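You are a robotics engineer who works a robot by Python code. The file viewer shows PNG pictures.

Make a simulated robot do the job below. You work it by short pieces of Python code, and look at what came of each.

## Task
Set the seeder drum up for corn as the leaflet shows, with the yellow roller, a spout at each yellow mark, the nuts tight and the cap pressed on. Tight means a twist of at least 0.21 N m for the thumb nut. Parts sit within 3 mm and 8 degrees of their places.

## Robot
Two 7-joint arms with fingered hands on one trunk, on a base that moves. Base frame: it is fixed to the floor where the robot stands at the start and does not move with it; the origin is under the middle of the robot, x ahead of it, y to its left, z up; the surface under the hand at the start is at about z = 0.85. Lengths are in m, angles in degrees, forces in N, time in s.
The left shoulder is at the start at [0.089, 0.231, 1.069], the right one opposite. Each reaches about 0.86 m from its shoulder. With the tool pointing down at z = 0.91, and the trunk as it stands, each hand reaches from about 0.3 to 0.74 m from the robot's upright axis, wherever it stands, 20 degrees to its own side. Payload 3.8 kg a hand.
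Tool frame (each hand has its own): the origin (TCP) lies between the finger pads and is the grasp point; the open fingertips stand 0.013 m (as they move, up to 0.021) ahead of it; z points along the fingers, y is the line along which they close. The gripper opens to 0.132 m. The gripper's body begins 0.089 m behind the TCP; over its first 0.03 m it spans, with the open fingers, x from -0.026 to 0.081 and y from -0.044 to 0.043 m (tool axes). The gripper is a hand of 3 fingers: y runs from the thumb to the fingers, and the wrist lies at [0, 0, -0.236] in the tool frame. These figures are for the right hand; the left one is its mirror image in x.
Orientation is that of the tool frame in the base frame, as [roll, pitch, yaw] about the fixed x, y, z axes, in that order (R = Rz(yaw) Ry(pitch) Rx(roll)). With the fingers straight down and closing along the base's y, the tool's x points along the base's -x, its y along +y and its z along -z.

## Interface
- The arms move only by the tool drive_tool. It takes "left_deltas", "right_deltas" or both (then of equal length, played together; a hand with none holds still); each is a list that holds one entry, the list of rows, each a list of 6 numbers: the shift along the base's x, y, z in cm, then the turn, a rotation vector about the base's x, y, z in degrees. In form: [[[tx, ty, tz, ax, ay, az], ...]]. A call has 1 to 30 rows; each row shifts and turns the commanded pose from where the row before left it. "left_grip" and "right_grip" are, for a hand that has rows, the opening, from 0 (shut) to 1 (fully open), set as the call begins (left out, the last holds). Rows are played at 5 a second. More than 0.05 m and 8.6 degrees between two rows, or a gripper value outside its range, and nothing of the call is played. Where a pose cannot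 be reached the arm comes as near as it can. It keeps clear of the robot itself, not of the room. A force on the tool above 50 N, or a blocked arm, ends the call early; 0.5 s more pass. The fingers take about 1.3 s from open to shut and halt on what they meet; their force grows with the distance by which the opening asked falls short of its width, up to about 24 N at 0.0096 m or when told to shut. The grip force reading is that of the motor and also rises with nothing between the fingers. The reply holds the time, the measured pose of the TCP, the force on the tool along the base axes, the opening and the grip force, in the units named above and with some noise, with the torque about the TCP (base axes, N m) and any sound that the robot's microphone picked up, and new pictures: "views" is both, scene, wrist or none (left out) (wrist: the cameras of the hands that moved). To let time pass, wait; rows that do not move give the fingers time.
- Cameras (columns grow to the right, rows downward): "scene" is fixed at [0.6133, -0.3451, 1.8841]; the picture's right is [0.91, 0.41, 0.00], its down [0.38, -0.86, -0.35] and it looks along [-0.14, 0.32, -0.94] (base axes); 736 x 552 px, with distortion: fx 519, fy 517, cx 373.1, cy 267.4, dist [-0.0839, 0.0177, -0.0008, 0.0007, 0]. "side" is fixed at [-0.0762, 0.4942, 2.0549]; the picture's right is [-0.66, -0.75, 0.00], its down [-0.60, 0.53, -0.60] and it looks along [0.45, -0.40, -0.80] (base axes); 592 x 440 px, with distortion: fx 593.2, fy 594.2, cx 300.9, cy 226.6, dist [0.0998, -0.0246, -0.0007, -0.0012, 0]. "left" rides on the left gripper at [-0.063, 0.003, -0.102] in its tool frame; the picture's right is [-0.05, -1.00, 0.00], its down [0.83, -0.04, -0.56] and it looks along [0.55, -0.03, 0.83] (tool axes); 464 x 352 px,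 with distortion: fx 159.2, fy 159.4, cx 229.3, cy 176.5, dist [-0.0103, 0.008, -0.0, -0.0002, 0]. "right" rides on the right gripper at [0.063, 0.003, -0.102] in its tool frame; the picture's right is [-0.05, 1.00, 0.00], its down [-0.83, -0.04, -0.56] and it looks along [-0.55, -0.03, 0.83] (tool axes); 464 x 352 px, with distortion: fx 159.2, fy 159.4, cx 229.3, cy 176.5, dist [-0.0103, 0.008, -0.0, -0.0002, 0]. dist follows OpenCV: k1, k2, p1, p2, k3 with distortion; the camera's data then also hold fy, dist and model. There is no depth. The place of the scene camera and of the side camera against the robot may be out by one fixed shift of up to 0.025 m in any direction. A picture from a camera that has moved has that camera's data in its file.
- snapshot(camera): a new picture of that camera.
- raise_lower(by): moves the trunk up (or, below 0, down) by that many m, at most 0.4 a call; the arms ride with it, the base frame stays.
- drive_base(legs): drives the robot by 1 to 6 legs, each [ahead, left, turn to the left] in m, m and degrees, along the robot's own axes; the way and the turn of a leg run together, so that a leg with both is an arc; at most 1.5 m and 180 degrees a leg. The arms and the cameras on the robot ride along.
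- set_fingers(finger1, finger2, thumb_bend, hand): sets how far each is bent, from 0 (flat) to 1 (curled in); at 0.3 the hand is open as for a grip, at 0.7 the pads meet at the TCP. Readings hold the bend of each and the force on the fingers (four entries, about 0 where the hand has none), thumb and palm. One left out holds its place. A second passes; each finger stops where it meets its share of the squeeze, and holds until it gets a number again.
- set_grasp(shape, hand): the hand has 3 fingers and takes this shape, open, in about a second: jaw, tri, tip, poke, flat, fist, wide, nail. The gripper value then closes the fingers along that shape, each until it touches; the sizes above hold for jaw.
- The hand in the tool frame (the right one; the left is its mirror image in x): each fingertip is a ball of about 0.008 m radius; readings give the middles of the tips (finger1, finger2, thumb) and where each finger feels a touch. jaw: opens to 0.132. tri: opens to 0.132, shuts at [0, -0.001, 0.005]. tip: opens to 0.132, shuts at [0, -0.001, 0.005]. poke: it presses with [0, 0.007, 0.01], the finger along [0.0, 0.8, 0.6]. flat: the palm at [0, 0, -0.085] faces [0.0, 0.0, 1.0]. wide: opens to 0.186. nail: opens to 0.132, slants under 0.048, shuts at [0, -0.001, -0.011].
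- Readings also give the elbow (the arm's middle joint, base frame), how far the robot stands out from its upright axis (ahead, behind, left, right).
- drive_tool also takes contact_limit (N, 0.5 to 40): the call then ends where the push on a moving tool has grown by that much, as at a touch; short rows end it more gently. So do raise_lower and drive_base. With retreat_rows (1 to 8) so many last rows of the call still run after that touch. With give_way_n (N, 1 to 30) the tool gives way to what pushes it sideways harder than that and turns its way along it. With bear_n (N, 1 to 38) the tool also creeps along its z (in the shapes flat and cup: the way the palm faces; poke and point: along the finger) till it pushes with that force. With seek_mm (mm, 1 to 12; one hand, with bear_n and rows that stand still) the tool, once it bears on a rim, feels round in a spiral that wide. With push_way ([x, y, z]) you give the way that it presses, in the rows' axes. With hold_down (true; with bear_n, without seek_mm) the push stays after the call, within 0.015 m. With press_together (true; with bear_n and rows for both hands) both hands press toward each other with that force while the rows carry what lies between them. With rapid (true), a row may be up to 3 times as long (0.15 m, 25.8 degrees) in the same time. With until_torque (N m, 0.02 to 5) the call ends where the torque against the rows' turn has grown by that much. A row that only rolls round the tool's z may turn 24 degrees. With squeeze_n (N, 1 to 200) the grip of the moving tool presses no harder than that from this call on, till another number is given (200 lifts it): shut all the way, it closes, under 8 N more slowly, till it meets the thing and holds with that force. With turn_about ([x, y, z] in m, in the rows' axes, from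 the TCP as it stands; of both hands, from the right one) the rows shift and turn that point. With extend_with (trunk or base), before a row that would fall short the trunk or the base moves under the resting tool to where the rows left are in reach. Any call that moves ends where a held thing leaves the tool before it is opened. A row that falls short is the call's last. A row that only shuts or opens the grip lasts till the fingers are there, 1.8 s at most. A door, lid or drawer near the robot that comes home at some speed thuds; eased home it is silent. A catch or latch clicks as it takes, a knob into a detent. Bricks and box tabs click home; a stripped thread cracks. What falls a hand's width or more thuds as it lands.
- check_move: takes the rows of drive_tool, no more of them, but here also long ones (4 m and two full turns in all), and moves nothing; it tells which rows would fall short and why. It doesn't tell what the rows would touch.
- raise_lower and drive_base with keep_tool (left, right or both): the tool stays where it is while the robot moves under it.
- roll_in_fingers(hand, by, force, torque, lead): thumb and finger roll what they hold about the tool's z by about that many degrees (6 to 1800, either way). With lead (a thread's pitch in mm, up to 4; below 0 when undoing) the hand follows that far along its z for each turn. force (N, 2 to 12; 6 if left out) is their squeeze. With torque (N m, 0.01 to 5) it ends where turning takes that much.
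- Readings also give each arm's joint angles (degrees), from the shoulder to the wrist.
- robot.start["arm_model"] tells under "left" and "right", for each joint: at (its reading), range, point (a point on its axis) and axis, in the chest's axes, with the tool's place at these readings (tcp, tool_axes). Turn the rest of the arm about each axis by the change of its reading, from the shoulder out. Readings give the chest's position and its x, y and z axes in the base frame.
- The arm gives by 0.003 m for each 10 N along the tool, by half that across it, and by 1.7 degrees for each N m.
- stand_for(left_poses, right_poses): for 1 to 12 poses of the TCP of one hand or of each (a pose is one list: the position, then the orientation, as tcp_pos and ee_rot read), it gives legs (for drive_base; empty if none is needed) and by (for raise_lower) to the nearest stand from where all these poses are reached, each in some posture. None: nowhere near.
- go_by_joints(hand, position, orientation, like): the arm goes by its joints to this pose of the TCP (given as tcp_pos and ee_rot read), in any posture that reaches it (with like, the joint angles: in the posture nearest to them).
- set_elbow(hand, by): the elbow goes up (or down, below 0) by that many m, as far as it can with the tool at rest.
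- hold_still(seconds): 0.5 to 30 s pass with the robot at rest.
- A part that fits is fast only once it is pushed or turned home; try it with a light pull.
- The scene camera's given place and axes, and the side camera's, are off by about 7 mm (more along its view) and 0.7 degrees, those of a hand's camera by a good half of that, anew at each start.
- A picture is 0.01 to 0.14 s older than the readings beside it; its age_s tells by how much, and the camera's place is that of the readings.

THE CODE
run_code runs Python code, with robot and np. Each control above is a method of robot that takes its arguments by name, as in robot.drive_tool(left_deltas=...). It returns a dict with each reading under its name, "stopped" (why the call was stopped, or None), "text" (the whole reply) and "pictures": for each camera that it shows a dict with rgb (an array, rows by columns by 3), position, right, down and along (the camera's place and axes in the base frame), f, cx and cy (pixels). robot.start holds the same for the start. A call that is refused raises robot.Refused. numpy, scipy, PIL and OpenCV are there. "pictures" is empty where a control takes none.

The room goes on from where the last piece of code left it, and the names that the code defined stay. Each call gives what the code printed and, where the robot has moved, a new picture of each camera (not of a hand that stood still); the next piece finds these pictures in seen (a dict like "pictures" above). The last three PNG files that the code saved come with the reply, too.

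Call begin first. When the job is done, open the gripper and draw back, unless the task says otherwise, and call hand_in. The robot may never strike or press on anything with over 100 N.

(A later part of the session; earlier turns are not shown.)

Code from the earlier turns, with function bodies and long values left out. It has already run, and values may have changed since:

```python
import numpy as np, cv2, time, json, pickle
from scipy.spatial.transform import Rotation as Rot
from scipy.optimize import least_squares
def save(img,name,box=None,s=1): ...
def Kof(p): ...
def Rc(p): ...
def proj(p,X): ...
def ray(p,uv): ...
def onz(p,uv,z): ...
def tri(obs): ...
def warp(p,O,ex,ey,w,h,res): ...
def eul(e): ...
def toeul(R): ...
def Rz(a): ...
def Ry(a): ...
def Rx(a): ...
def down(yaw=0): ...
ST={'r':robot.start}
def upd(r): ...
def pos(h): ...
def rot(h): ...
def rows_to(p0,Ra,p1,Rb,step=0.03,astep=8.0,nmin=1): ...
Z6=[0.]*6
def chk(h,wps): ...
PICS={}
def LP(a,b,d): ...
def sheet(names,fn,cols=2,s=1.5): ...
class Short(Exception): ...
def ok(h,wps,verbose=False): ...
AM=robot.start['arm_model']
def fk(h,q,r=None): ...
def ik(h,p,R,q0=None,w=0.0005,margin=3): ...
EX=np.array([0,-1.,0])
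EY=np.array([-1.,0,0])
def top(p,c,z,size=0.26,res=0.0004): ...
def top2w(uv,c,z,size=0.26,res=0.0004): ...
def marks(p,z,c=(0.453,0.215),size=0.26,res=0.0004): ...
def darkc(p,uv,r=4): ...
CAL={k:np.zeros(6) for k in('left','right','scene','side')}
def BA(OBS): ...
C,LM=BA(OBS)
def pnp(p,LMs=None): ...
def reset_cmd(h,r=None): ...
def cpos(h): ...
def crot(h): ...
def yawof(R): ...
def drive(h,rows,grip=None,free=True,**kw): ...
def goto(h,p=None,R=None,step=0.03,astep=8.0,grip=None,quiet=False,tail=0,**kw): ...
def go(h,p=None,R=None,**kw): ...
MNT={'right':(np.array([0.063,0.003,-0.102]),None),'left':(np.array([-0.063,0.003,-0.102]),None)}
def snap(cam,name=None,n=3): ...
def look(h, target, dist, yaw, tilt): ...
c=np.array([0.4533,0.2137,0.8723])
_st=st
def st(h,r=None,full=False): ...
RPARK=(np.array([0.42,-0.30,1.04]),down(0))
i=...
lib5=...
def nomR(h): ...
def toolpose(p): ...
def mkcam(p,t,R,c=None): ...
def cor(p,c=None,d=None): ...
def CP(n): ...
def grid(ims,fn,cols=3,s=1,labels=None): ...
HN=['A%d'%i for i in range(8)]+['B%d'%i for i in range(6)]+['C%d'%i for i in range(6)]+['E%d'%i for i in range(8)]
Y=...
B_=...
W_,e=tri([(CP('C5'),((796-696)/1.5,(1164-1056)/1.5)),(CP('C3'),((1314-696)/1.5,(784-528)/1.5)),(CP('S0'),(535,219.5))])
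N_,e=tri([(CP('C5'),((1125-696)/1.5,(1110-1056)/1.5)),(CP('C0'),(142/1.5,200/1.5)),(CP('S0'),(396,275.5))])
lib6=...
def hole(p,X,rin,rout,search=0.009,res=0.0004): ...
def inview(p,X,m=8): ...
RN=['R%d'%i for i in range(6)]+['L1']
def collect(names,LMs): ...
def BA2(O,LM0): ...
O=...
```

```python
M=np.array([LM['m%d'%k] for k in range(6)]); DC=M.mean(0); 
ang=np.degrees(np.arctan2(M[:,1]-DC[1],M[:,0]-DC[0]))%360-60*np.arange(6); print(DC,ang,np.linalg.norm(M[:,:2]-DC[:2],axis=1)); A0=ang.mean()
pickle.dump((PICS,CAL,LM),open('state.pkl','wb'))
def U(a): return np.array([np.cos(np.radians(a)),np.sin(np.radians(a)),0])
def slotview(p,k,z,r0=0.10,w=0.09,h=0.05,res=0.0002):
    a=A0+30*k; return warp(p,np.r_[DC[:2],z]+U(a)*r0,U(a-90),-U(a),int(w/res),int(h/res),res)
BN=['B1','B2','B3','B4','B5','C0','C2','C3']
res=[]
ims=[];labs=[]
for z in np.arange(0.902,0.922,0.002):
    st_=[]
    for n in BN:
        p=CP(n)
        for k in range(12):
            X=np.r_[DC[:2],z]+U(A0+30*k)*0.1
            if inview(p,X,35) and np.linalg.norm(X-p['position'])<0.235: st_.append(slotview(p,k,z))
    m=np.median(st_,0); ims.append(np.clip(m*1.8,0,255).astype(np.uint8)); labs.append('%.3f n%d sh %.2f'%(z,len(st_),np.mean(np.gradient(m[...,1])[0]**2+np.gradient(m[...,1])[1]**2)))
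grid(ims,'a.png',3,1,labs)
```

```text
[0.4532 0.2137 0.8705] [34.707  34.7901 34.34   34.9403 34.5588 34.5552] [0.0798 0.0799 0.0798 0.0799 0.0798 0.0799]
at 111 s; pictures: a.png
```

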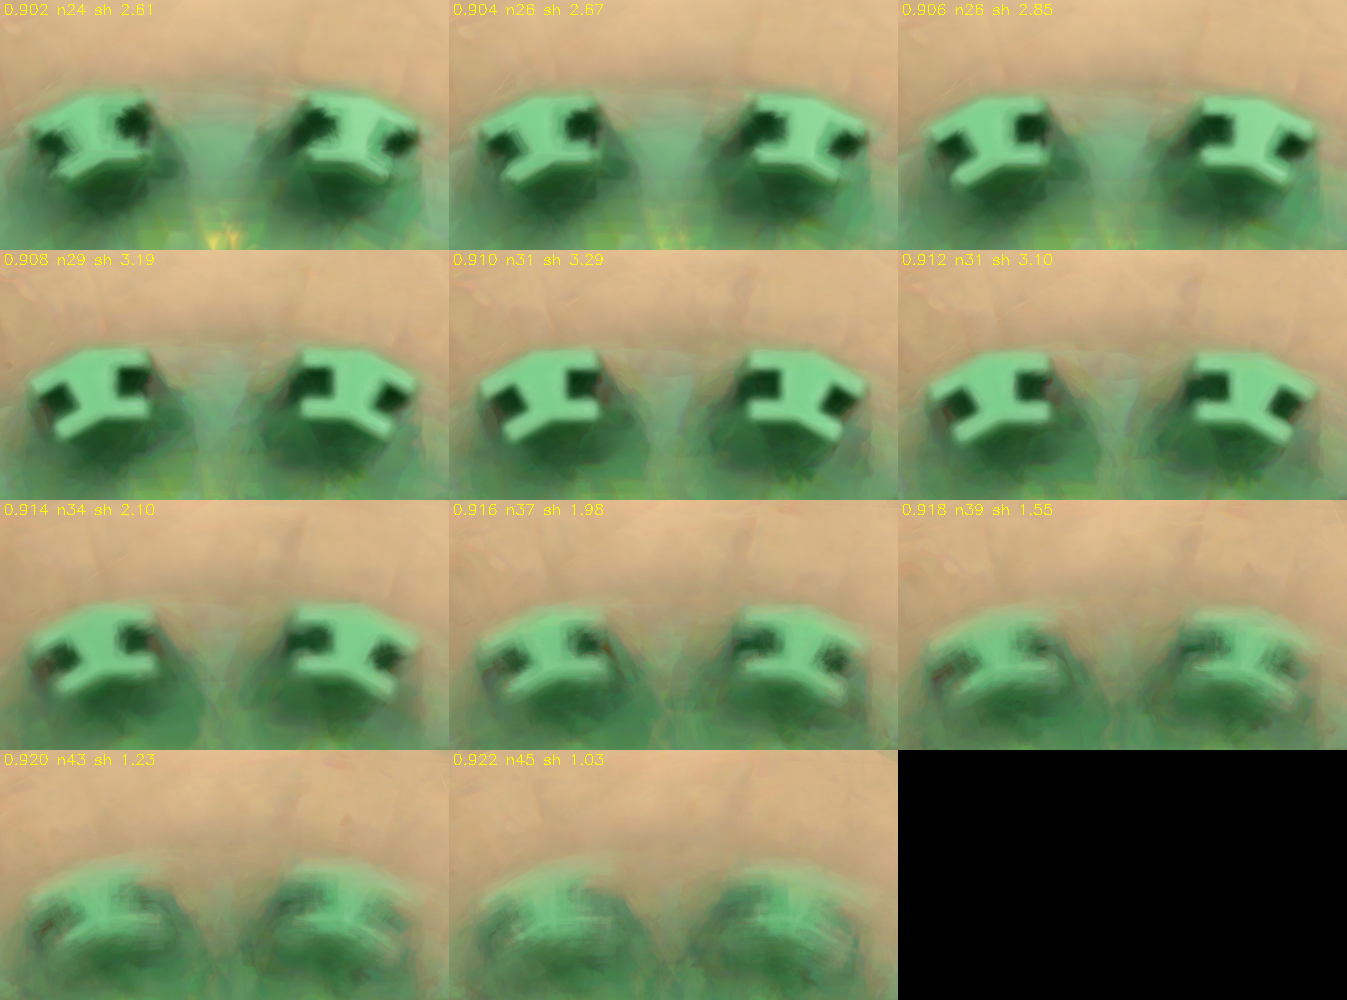

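```python
def comp(names,X,z,size,res,gain=1.6,a=0,maxd=0.30):
    n=int(size/res); st_=[]
    for nm in names:
        p=CP(nm); Xc=np.r_[X[:2],z]
        if inview(p,Xc,25) and np.linalg.norm(Xc-p['position'])<maxd: st_.append(warp(p,Xc,U(a-90),-U(a),n,n,res))
    return np.clip(np.median(st_,0)*gain,0,255).astype(np.uint8)
AL=BN+['B0','A2','A3','A4','A5','A6','A7','E0','E2','E5','E7']
zs=[0.8705,0.875,0.878,0.881,0.884,0.888,0.892,0.896,0.900]
grid([comp(AL,DC,z,0.12,0.00025) for z in zs],'a.png',3,1,zs)
# side views of the shaft
def sideview(p,X,w,h,res):
    d=np.asarray(X)-p['position']; d[2]=0; d/=np.linalg.norm(d)
    return warp(p,X,np.array([d[1],-d[0],0]),np.array([0,0,-1.]),int(w/res),int(h/res),res)
ns=['B0','C4','E4','C5','C1','B4','S0','D1']
ims=[np.clip(sideview(CP(n),np.r_[DC[:2],0.92],0.04,0.12,0.0002)*1.7,0,255).astype(np.uint8) for n in ns]
for im in ims:
    for z in np.arange(0.87,0.98,0.01): y=int(299.5-(z-0.92)/0.0002); cv2.line(im,(0,y),(15,y),(255,255,0),1); cv2.putText(im,'%.2f'%z,(16,y+4),0,0.35,(255,255,0))
grid(ims,'b.png',8,1,ns)
```

```text
at 111 s; pictures: a.png, b.png
```

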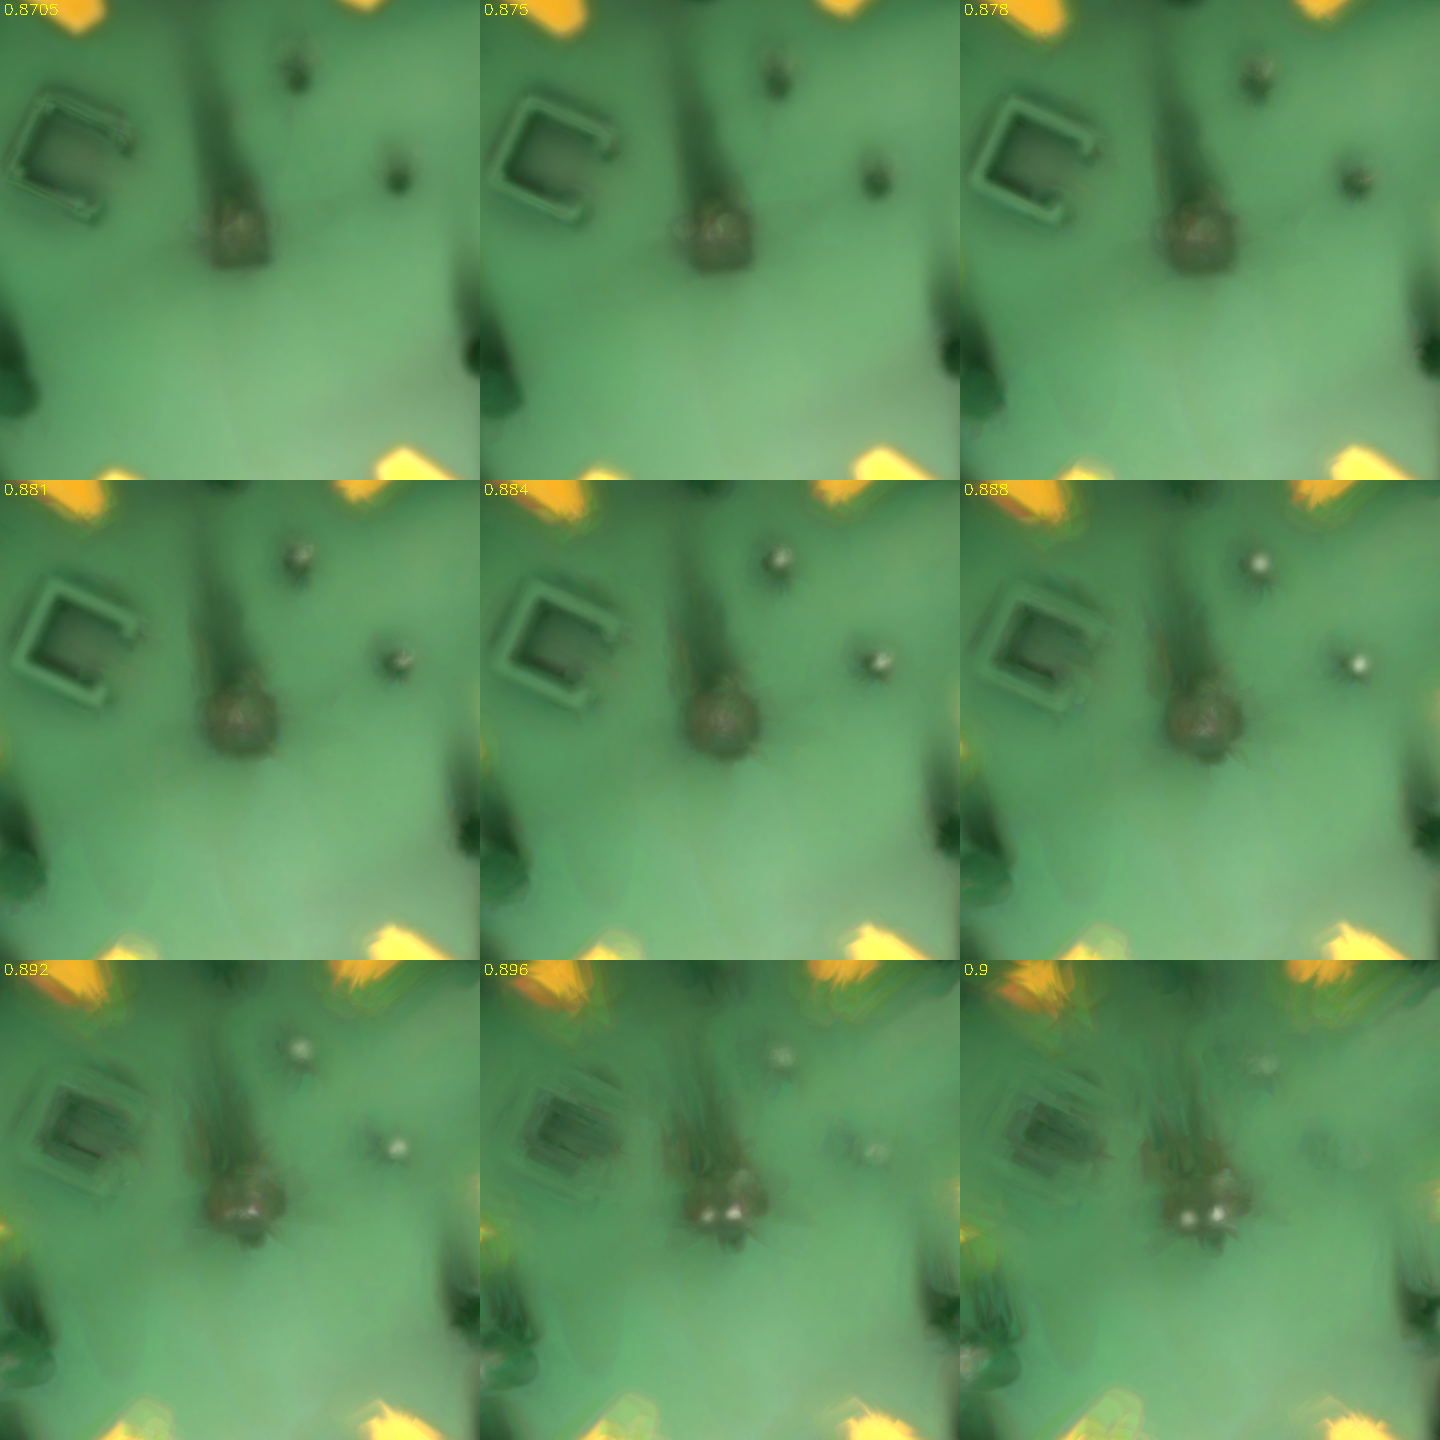

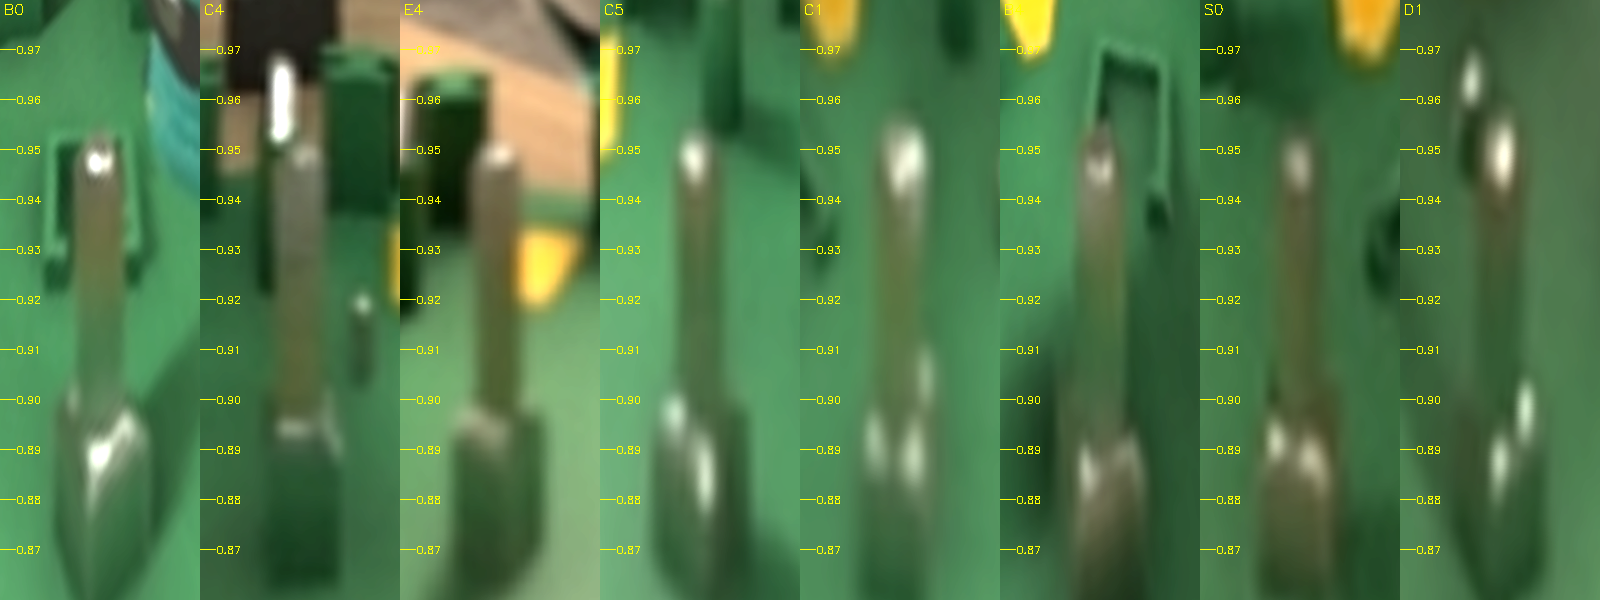

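```python
go('left',(0.50,0.22,1.0),down(180))
for X in [(0.733,0.289,0.88),(0.733,0.289,0.97),(0.80,0.115,0.875),(0.80,0.115,0.96),(0.685,0.12,0.88),(0.71,0.05,0.885)]:
    print(X); ok('left',[(X,down(180))],True)
print(robot.stand_for(left_poses=[[0.733,0.289,0.88,180,0,0],[0.80,0.115,0.875,180,0,0],[0.80,0.115,0.97,180,0,0],[0.453,0.214,1.0,180,0,0],[0.453,0.214,0.88,180,0,0]])['text'])
print({k:ST['r'][k] for k in ['chest position','chest axes','stands out','trunk travel left (down, up)']})
```

```text
L t112 [0.4997 0.2215 0.9989] yaw 180.0 z [-0.005  0.    -1.   ] F [1.5, 0.3, -0.4] T [0.0, -0.01, -0.01] w 0.1318 g 0.0 j [146, 77, -96, 100, -63, 94, 142] 
(0.733, 0.289, 0.88)
left hand would fall short: row 1 (row 1: the arm is stretched; short by 0.026 m and 0.0 degrees; no clear posture reaches the last pose from here; it does with the base 0.1 m ahead and 0.0 to the left; it does with the tool turned by [21.0, -21.0, 0.0] degrees about the base axes; with extend_with the robot looks for a place from which the rows are in reach)
(0.733, 0.289, 0.97)
left hand would fall short: row 1 (row 1: the arm is stretched; short by 0.04 m and 0.0 degrees; no clear posture reaches the last pose from here; it does with the base 0.1 m ahead and 0.0 to the left; it does with the tool turned by [21.0, -21.0, 0.0] degrees about the base axes; with extend_with the robot looks for a place from which the rows are in reach)
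(0.8, 0.115, 0.875)
left hand would fall short: row 1 (row 1: the arm is stretched; short by 0.111 m and 0.0 degrees; no clear posture reaches the last pose from here; it does with the base 0.2 m ahead and 0.0 to the left; with extend_with the robot looks for a place from which the rows are in reach)
(0.8, 0.115, 0.96)
left hand would fall short: row 1 (row 1: the arm is stretched; short by 0.116 m and 0.0 degrees; no clear posture reaches the last pose from here; it does with the base 0.2 m ahead and 0.0 to the left; with extend_with the robot looks for a place from which the rows are in reach)
(0.685, 0.12, 0.88)
every row is in reach
(0.71, 0.05, 0.885)
left hand would fall short: row 1 (row 1: the arm is stretched; short by 0.028 m and 0.0 degrees; no clear posture reaches the last pose from here; it does with the base 0.1 m ahead and 0.0 to the left; it does with the tool turned by [0.0, -30.0, 0.0] degrees about the base axes; with extend_with the robot looks for a place from which the rows are in reach)
legs: [[0.0, 0.0, -60.0]]
by: 0.0
{'chest position': [0.0484, 0.0002, 1.0451], 'chest axes': [[0.8707, 0.0, -0.4918], [0.0, 1.0, 0.0], [0.4918, 0.0, 0.8707]], 'stands out': [0.552, 0.28, 0.512, 0.575], 'trunk travel left (down, up)': [-0.346, 0.136]}
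at 112 s; pictures: scene, left, side
```

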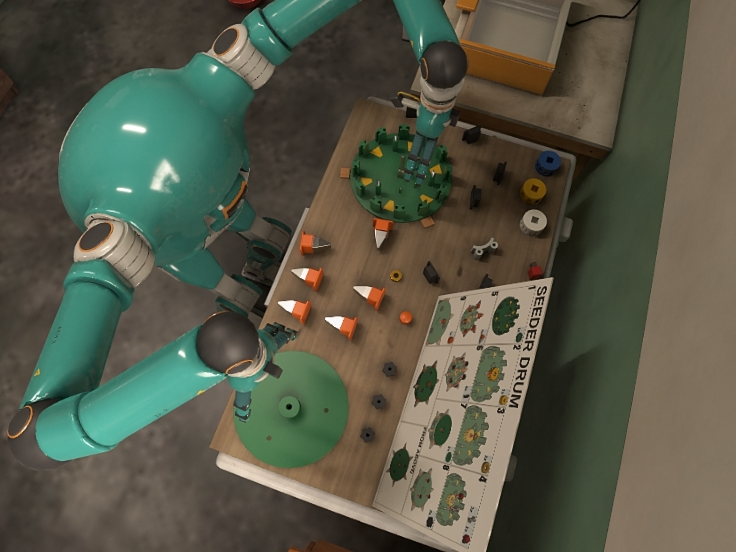

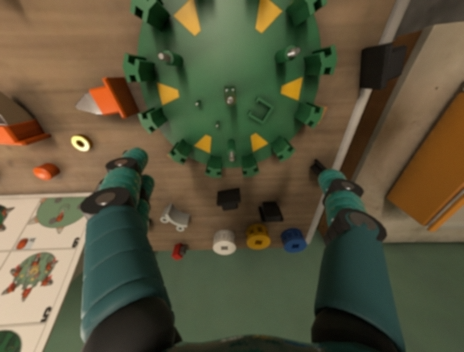

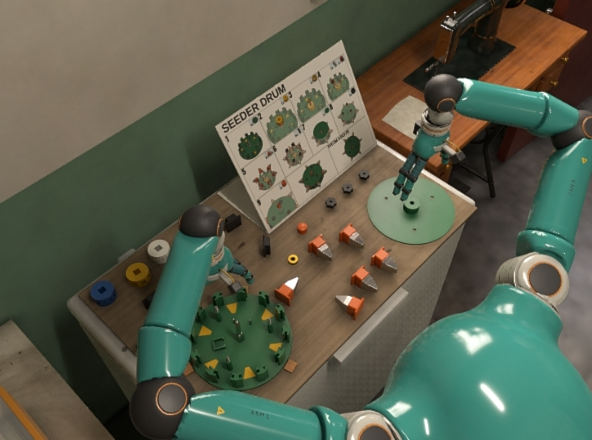

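```python
grid([np.clip(PICS[n]['rgb']*1.5,0,255).astype(np.uint8) for n in ['C1','E6','E3','C3']],'a.png',2,1.5)
ims=[]
for n in ['C1','E6','E3','C4']:
    im=np.clip(warp(CP(n),(0.15,0,0.03),EX,EY,600,400,0.0015)*1.8,0,255).astype(np.uint8)
    for x in np.arange(-0.1,0.45,0.1): y=int(199.5-(x-0.15)/0.0015); cv2.line(im,(0,y),(600,y),(255,255,0),1); cv2.putText(im,'%.1f'%x,(560,y-2),0,0.4,(255,255,0))
    ims.append(im)
grid(ims,'b.png',2,1)
for uv in [(358,98),(211,446),(573,160)]: print(onz(CP('S0'),uv,0.8625))
```

```text
[0.2784 0.3724 0.8625]
[ 0.3475 -0.4576  0.8625]
[0.7976 0.4163 0.8625]
at 112 s; pictures: a.png, b.png
```

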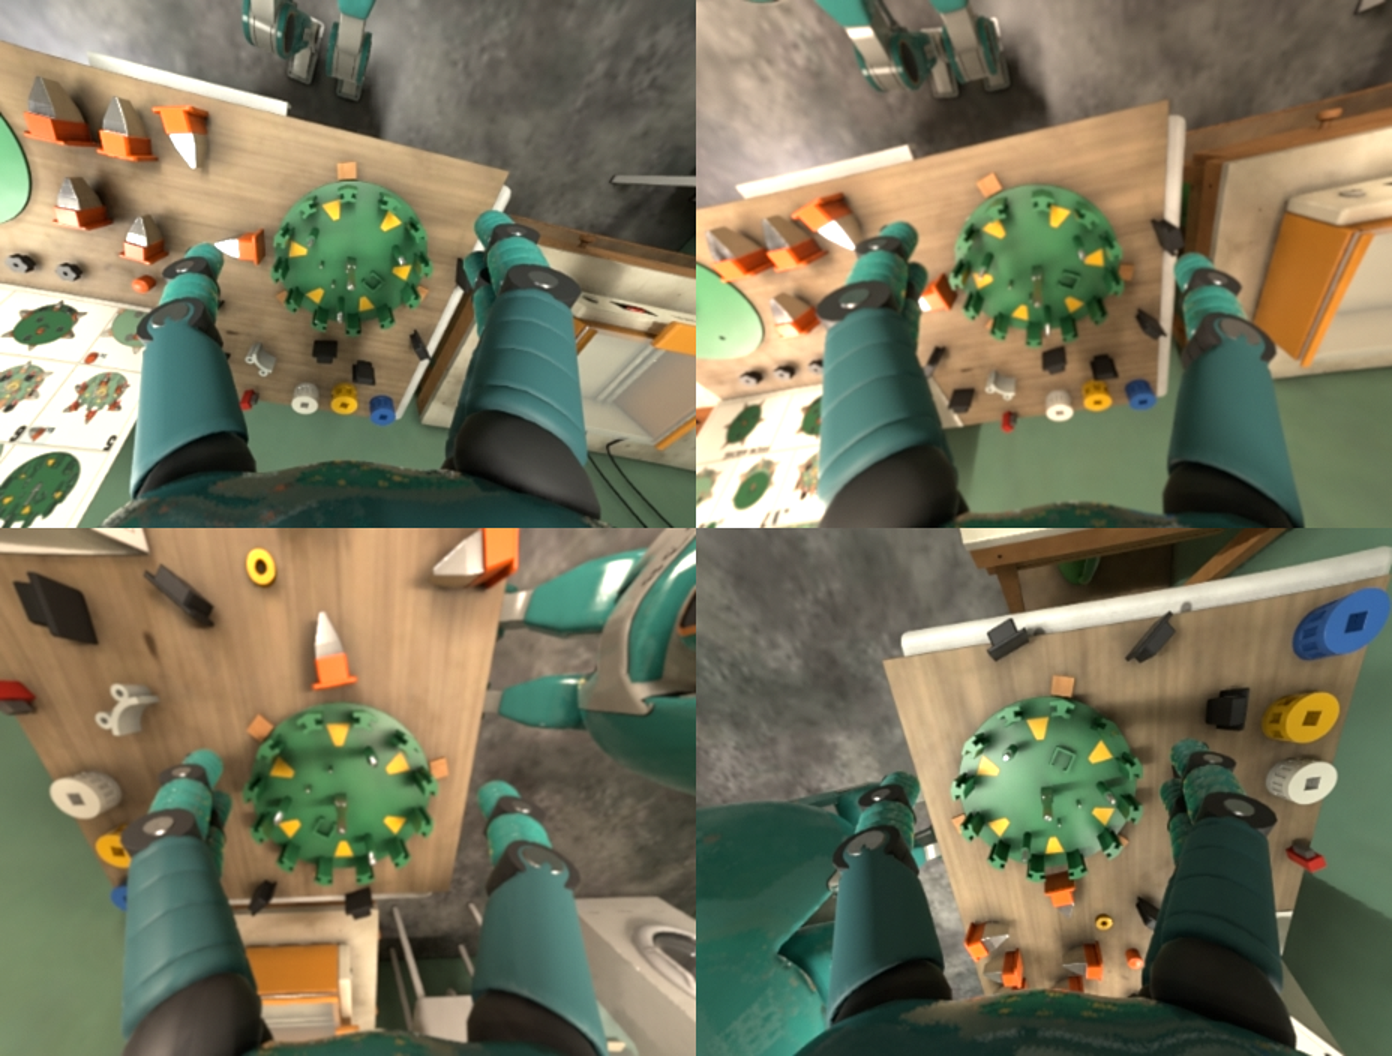

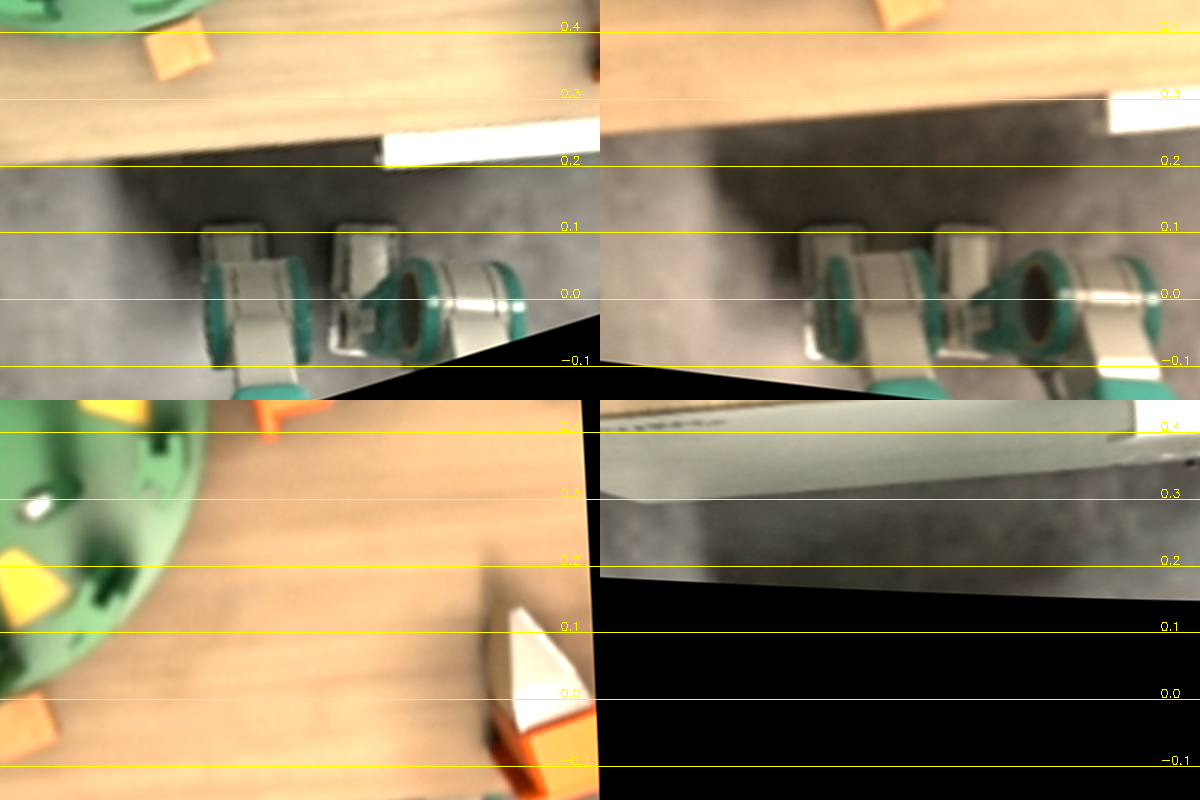

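```python
print('kneeR',tri([(CP('C1'),(272/1.5,46/1.5)),(CP('E6'),((895-696)/1.5,90/1.5))]))
print('kneeL',tri([(CP('C1'),(346/1.5,82/1.5)),(CP('E6'),((978-696)/1.5,82/1.5))]))
print('handle',tri([(CP('C1'),(286/1.5,104/1.5)),(CP('E6'),((908-696)/1.5,148/1.5))]))
s=cor(snap('scene','S1')); 
for z in (0.85,0.95,1.05): print(z,onz(s,(248,150),z),onz(s,(244,190),z),onz(s,(236,240),z))
e=CP('E3'); print(e['position'])
for uv in [(582/1.5,(690-528)/1.5),(600/1.5,(760-528)/1.5),(640/1.5,(570-528)/1.5)]:
    print([onz(e,uv,z).round(3) for z in (0.6,0.75,0.9,1.0)])
```

```text
kneeR (array([ 0.1751, -0.0342,  0.5826]), [1.3403228002924734, 1.3771351694974434])
kneeL (array([0.1713, 0.1191, 0.5148]), [0.42195344068244, 0.46129866448165896])
handle (array([0.2846, 0.0739, 0.8303]), [0.4059203107251791, 0.4300769586076596])
0.85 [0.1011 0.1459 0.85  ] [0.1432 0.0499 0.85  ] [ 0.1858 -0.0645  0.85  ]
0.95 [0.1521 0.0976 0.95  ] [0.1901 0.011  0.95  ] [ 0.2285 -0.0922  0.95  ]
1.05 [0.2031 0.0494 1.05  ] [ 0.237  -0.0278  1.05  ] [ 0.2713 -0.1199  1.05  ]
[0.4591 0.0885 1.1448]
[array([-0.056,  0.066,  0.6  ]), array([0.086, 0.072, 0.75 ]), array([0.228, 0.078, 0.9  ]), array([0.322, 0.083, 1.   ])]
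[array([-0.169,  0.215,  0.6  ]), array([0.004, 0.18 , 0.75 ]), array([0.177, 0.145, 0.9  ]), array([0.292, 0.122, 1.   ])]
[array([-0.066, -0.127,  0.6  ]), array([ 0.079, -0.067,  0.75 ]), array([ 0.223, -0.008,  0.9  ]), array([0.32 , 0.031, 1.   ])]
at 112 s; pictures: none, as the robot has not moved
```

```python
def standr(x,y,hd,r=None):
    r=r or ST['r']; bx,by,bh=r['robot x, y, heading']; Rr=Rz(hd-bh)
    return {'chest axes':(Rr@np.array(r['chest axes']).T).T,'chest position':Rr@(np.array(r['chest position'])-[bx,by,0])+[x,y,0]}
def ik(h,p,R,q0=None,w=0.0005,margin=3,r=None):
    q0=np.array(ST['r'][h+'_joint angles'] if q0 is None else q0,float); rg=np.array(AM[h]['range']).copy(); rg[6]=[-500,500]
    def f(q):
        pp,RR,_=fk(h,q,r); return np.r_[(pp-p)*100,Rot.from_matrix(RR@R.T).as_rotvec()*20,(q-q0)*w]
    s=least_squares(f,np.clip(q0,rg[:,0]+margin+.1,rg[:,1]-margin-.1),bounds=(rg[:,0]+margin,rg[:,1]-margin),max_nfev=60)
    return s.x,np.linalg.norm(s.fun[:6])
for stand in [(0.04,0,-20),(0.04,0,-30),(0.04,-0.08,-25),(0.05,0.0,-10)]:
    r=standr(*stand); print(stand)
    for X in [(0.80,0.115,0.875),(0.80,0.115,0.96),(0.733,0.289,0.99),(0.453,0.214,1.0),(0.453,0.214,0.89)]:
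        q,e=ik('left',np.array(X),down(150),r=r); print('  ',X,q.round(0),round(e,2))
```

```text
(0.04, 0, -20)
   (0.8, 0.115, 0.875) [124.  61. -99.  45. -69.  87.  89.] 0.0
   (0.8, 0.115, 0.96) [132.  58. -99.  35. -69.  97.  85.] 0.0
   (0.733, 0.289, 0.99) [ 138.   89. -101.   64.  -73.  100.   82.] 0.0
   (0.453, 0.214, 1.0) [153. 116. -89. 133. -58. 107. 132.] 0.0
   (0.453, 0.214, 0.89) [ 167.  122. -125.  141.  -77.   95.  131.] 0.5
(0.04, 0, -30)
   (0.8, 0.115, 0.875) [ 125.   82. -103.   62.  -69.   84.   94.] 0.0
   (0.8, 0.115, 0.96) [ 133.   80. -101.   55.  -70.   95.   92.] 0.0
   (0.733, 0.289, 0.99) [ 141.  107. -100.   72.  -79.  104.   84.] 0.0
   (0.453, 0.214, 1.0) [139. 133. -72. 137. -54. 112. 130.] 0.0
   (0.453, 0.214, 0.89) [ 166.  143. -115.  141.  -76.  112.  127.] 2.07
(0.04, -0.08, -25)
   (0.8, 0.115, 0.875) [ 123.   80. -102.   56.  -69.   85.   85.] 0.0
   (0.8, 0.115, 0.96) [ 132.   78. -101.   48.  -71.   96.   82.] 0.0
   (0.733, 0.289, 0.99) [ 140.  102. -102.   59.  -78.  103.   70.] 0.0
   (0.453, 0.214, 1.0) [132. 139. -71. 131. -59. 112. 111.] 0.0
   (0.453, 0.214, 0.89) [126. 144. -90. 140. -74.  93. 108.] 0.46
(0.05, 0.0, -10)
   (0.8, 0.115, 0.875) [124.  33. -97.  11. -68.  93.  75.] 0.07
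   (0.8, 0.115, 0.96) [ 132.   35. -102.   11.  -65.   98.   74.] 0.95
   (0.733, 0.289, 0.99) [136.  73. -98.  55. -70.  99.  80.] 0.0
   (0.453, 0.214, 1.0) [151. 101. -91. 129. -58.  99. 130.] 0.0
   (0.453, 0.214, 0.89) [ 140.  103. -100.  139.  -73.   83.  132.] 0.0
at 112 s; pictures: none, as the robot has not moved
```

```python
def base_to(x,y,hd,**kw):
    bx,by,bh=ST['r']['robot x, y, heading']
    d=Rz(-bh)@np.array([x-bx,y-by,0])
    r=upd(robot.drive_base(legs=[[float(d[0]),float(d[1]),float(hd-bh)]],**kw))
    print(r['robot x, y, heading'],r['chest position'],r['stopped']); 
    r=upd(robot.hold_still(seconds=0.5))
    reset_cmd('left'); reset_cmd('right'); st('left'); st('right'); return r
base_to(0.04,0,-7)
p=cor(snap('left','t'))
o=marks(p,0.8705); print({k:((v[0]-LM['m%d'%k])*1000).round(1)[:2] for k,v in o.items()})
```

```text
[0.0399, 0.0007, -7.0] [0.0871, -0.005, 1.0442] None
L t114 [0.5639 0.1572 0.9987] yaw 173.0 z [ 0.002  0.002 -1.   ] F [-0.34, 0.32, 0.3] T [0.01, -0.01, -0.02] w 0.1318 g 0.1 j [146, 77, -96, 100, -63, 94, 142] 
R t114 [ 0.4208 -0.351   1.0401] yaw -7.3 z [-0.    -0.002 -1.   ] F [-0.26, -0.42, -0.1] T [0.0, 0.02, 0.0] w 0.1319 g 0.2 j [142, 95, -81, 112, 119, -107, -39] 
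{5: array([ 0.1, -0.1]), 0: array([ 0.3, -0.1]), 4: array([0.3, 0.2]), 1: array([ 5.4, -0.2])}
at 114 s; pictures: scene, right, left, side
```

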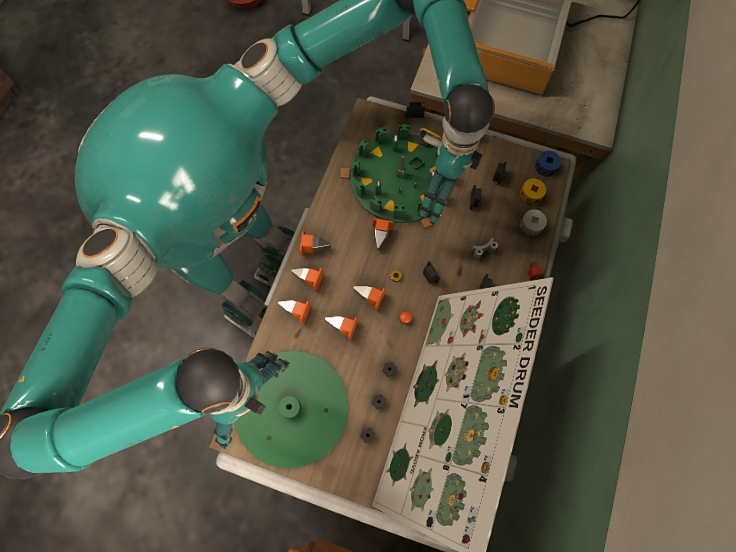

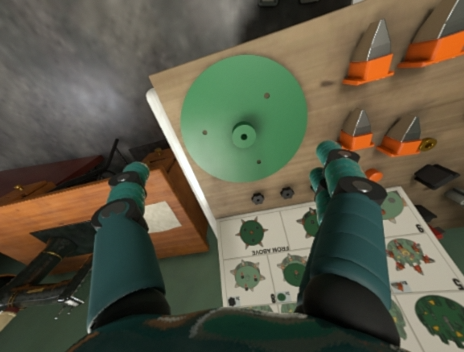

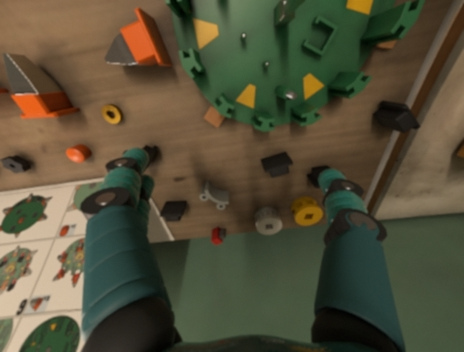

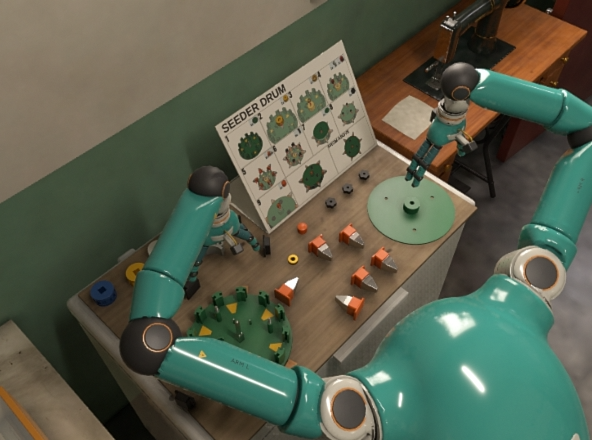

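```python
i=0
for X,yaw in [((0.70,0.16,0.95),175),((0.72,0.28,0.95),175),((0.64,0.30,0.95),150),((0.66,0.16,0.95),110),((0.62,0.2,0.95),40)]:
    go('left',X,down(yaw),tail=2); snap('left','F%d'%i,4); i+=1
grid([np.clip(PICS['F%d'%k]['rgb']*1.5,0,255).astype(np.uint8) for k in range(i)],'a.png',2,1.5)
```

```text
L t115 [0.7015 0.1596 0.9511] yaw 174.9 z [-0.002  0.    -1.   ] F [0.55, 0.42, 0.15] T [0.01, 0.03, 0.02] w 0.1318 g 0.1 j [135, 60, -96, 64, -68, 92, 123] 
L t117 [0.7171 0.2794 0.9509] yaw 175.0 z [-0.002 -0.002 -1.   ] F [0.0, 0.53, -0.03] T [0.01, -0.01, 0.01] w 0.1318 g 0.0 j [132, 68, -98, 57, -70, 94, 107] 
L t118 [0.6399 0.3017 0.9504] yaw 150.1 z [ 0.001  0.002 -1.   ] F [-0.15, 0.07, -0.1] T [-0.01, 0.02, 0.02] w 0.1318 g 0.1 j [133, 85, -95, 84, -72, 93, 93] 
L t120 [0.6638 0.1595 0.9487] yaw 109.9 z [ 0.002  0.001 -1.   ] F [0.71, -0.34, 0.0] T [0.03, 0.01, -0.05] w 0.1318 g 0.0 j [134, 66, -92, 78, -70, 92, 66] 
L t122 [0.6201 0.2004 0.9494] yaw 40.1 z [ 0.002 -0.003 -1.   ] F [-0.31, 0.39, 0.01] T [-0.05, 0.05, -0.01] w 0.1318 g 0.1 j [129, 77, -84, 92, -73, 94, 0]
at 122 s; pictures: scene, left, side, a.png
```

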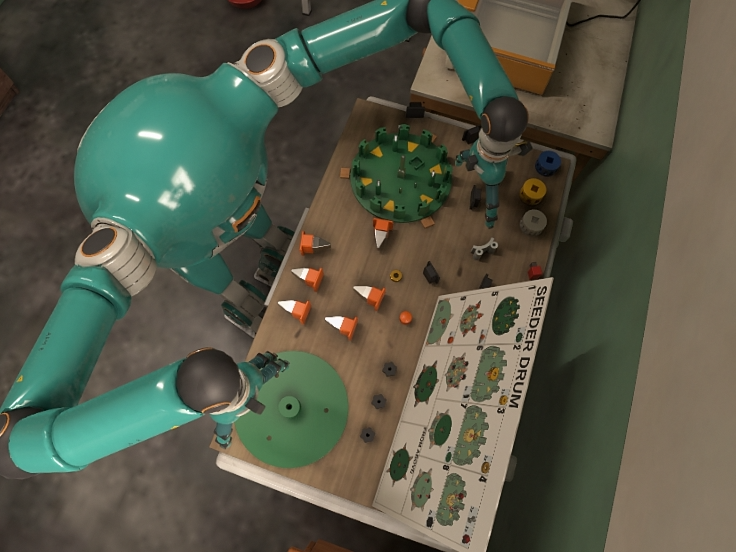

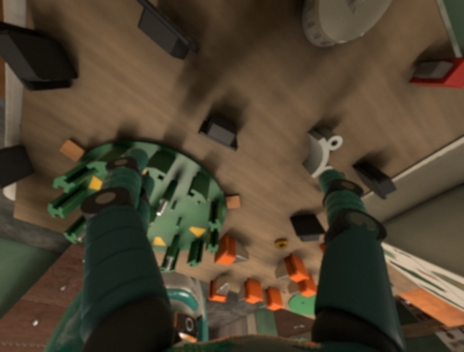

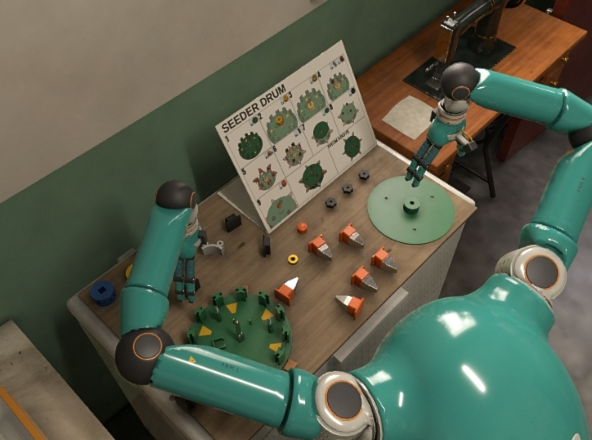

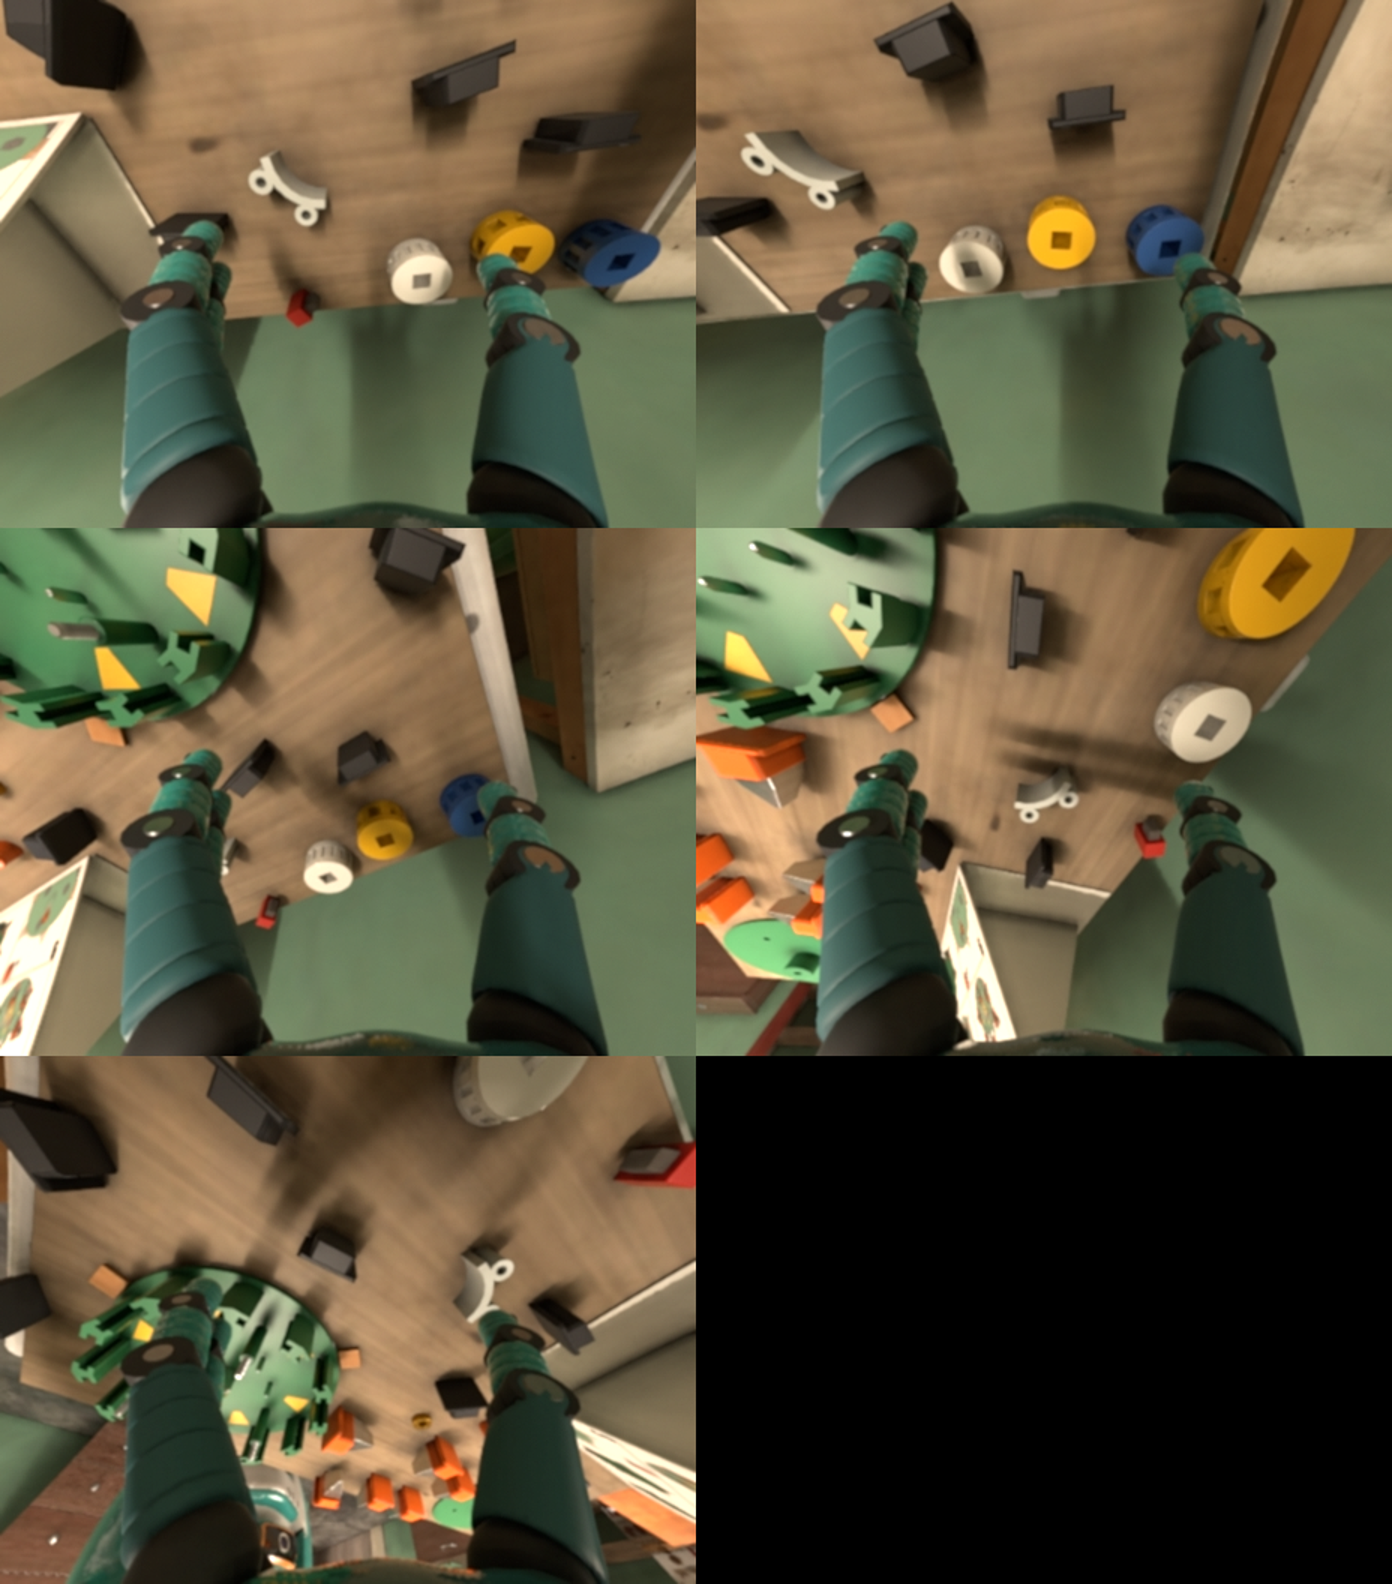

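```python
go('left',(0.60,0.16,1.02),down(90))
go('left',(0.48,0.08,1.02),down(90))
Rv=down(90)@Ry(-35)
print(Rv[:,2])
go('right',(0.45,-0.18,1.05),down(60))
go('right',(0.48,-0.05,1.045),Rv)
def shape(h,s):
    r=upd(robot.set_grasp(shape=s,hand=h)); return r
def grip(h,w,n=1,**kw):
    return drive(h,[Z6]*n,grip=np.clip(w/0.132,0,1),**kw)
ims=[];labs=[]
def handview(lab):
    p=cor(snap('right',n=2)); t=pos('left'); R=rot('left')
    im=np.clip(warp(p,t-R[:,2]*0.04,R[:,1],R[:,2],400,320,0.0005)*1.7,0,255).astype(np.uint8)
    for y in np.arange(-0.08,0.081,0.02): u=int(199.5+y/0.0005); cv2.line(im,(u,0),(u,320),(255,255,0) if abs(y)<1e-6 else (160,160,160),1)
    for z in np.arange(-0.10,0.021,0.02): v=int(159.5+(z+0.04)/0.0005); cv2.line(im,(0,v),(400,v),(255,255,0) if abs(z)<1e-6 else (160,160,160),1)
    ims.append(im); labs.append(lab); print(lab,ST['r']['left_width'],ST['r']['left_fingertips'],ST['r']['left_bend'])
for s in ['jaw','tip','nail']:
    shape('left',s)
    for w in [0.06,0.03,0.012]:
        grip('left',w); handview('%s %.3f'%(s,w))
grid(ims,'a.png',3,1.15,labs)
```

```text
L t124 [0.5982 0.1611 1.0203] yaw 89.8 z [-0.002 -0.002 -1.   ] F [0.4, 0.0, 0.1] T [0.02, -0.03, 0.0] w 0.1318 g 0.1 j [141, 73, -88, 89, -66, 100, 54] 
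L t126 [0.4785 0.0794 1.0216] yaw 90.0 z [ 0.002  0.    -1.   ] F [0.5, -0.3, 0.1] T [0.01, -0.02, 0.0] w 0.1318 g 0.0 j [148, 71, -86, 112, -58, 94, 80] 
[ 0.      0.5736 -0.8192]
R t128 [ 0.4495 -0.1787  1.0486] yaw 59.9 z [ 0.   -0.01 -1.  ] F [0.1, -0.5, 0.5] T [0.01, -0.02, -0.03] w 0.1319 g 0.1 j [141, 68, -73, 107, 121, -103, -82] 
R t130 [ 0.4794 -0.0505  1.0449] yaw 89.9 z [ 0.001  0.576 -0.817] F [-0.3, 0.6, 0.0] T [-0.05, 0.0, -0.02] w 0.1319 g 0.1 j [125, 64, -61, 106, 123, -74, -112] 
jaw 0.060 0.058 [[-0.0121, 0.0373, 0.0051], [0.0116, 0.0371, 0.0043], [-0.0007, -0.0376, 0.0039]] [0.53, 0.53, 0.52]
jaw 0.030 0.0299 [[-0.0124, 0.0228, 0.0041], [0.0119, 0.0227, 0.0051], [-0.0003, -0.023, 0.0036]] [0.61, 0.61, 0.61]
jaw 0.012 0.0117 [[-0.0124, 0.0102, 0.0042], [0.0118, 0.01, 0.0042], [-0.0004, -0.0112, 0.0015]] [0.69, 0.69, 0.67]
tip 0.060 0.0597 [[-0.0124, 0.0371, 0.0052], [0.0113, 0.0372, 0.0055], [0.0005, -0.0384, 0.0044]] [0.52, 0.52, 0.52]
tip 0.030 0.0313 [[-0.0113, 0.0233, 0.0057], [0.0126, 0.0226, 0.0052], [0.0007, -0.0235, 0.0039]] [0.61, 0.61, 0.61]
tip 0.012 0.012 [[-0.012, 0.0133, 0.0049], [0.0116, 0.013, 0.0047], [-0.0007, -0.0153, 0.0039]] [0.67, 0.67, 0.66]
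nail 0.060 0.0607 [[-0.0118, 0.0355, -0.0029], [0.0123, 0.0346, -0.0028], [0.0, -0.0364, -0.0009]] [0.55, 0.55, 0.43]
nail 0.030 0.0309 [[-0.0121, 0.0234, -0.0112], [0.0119, 0.0232, -0.0111], [-0.0001, -0.0249, -0.0111]] [0.66, 0.66, 0.5]
nail 0.012 0.0121 [[-0.0117, 0.0126, -0.011], [0.012, 0.0119, -0.0111], [-0.0001, -0.0154, -0.0122]] [0.72, 0.72, 0.56]
at 146 s; pictures: scene, right, left, side, a.png
```

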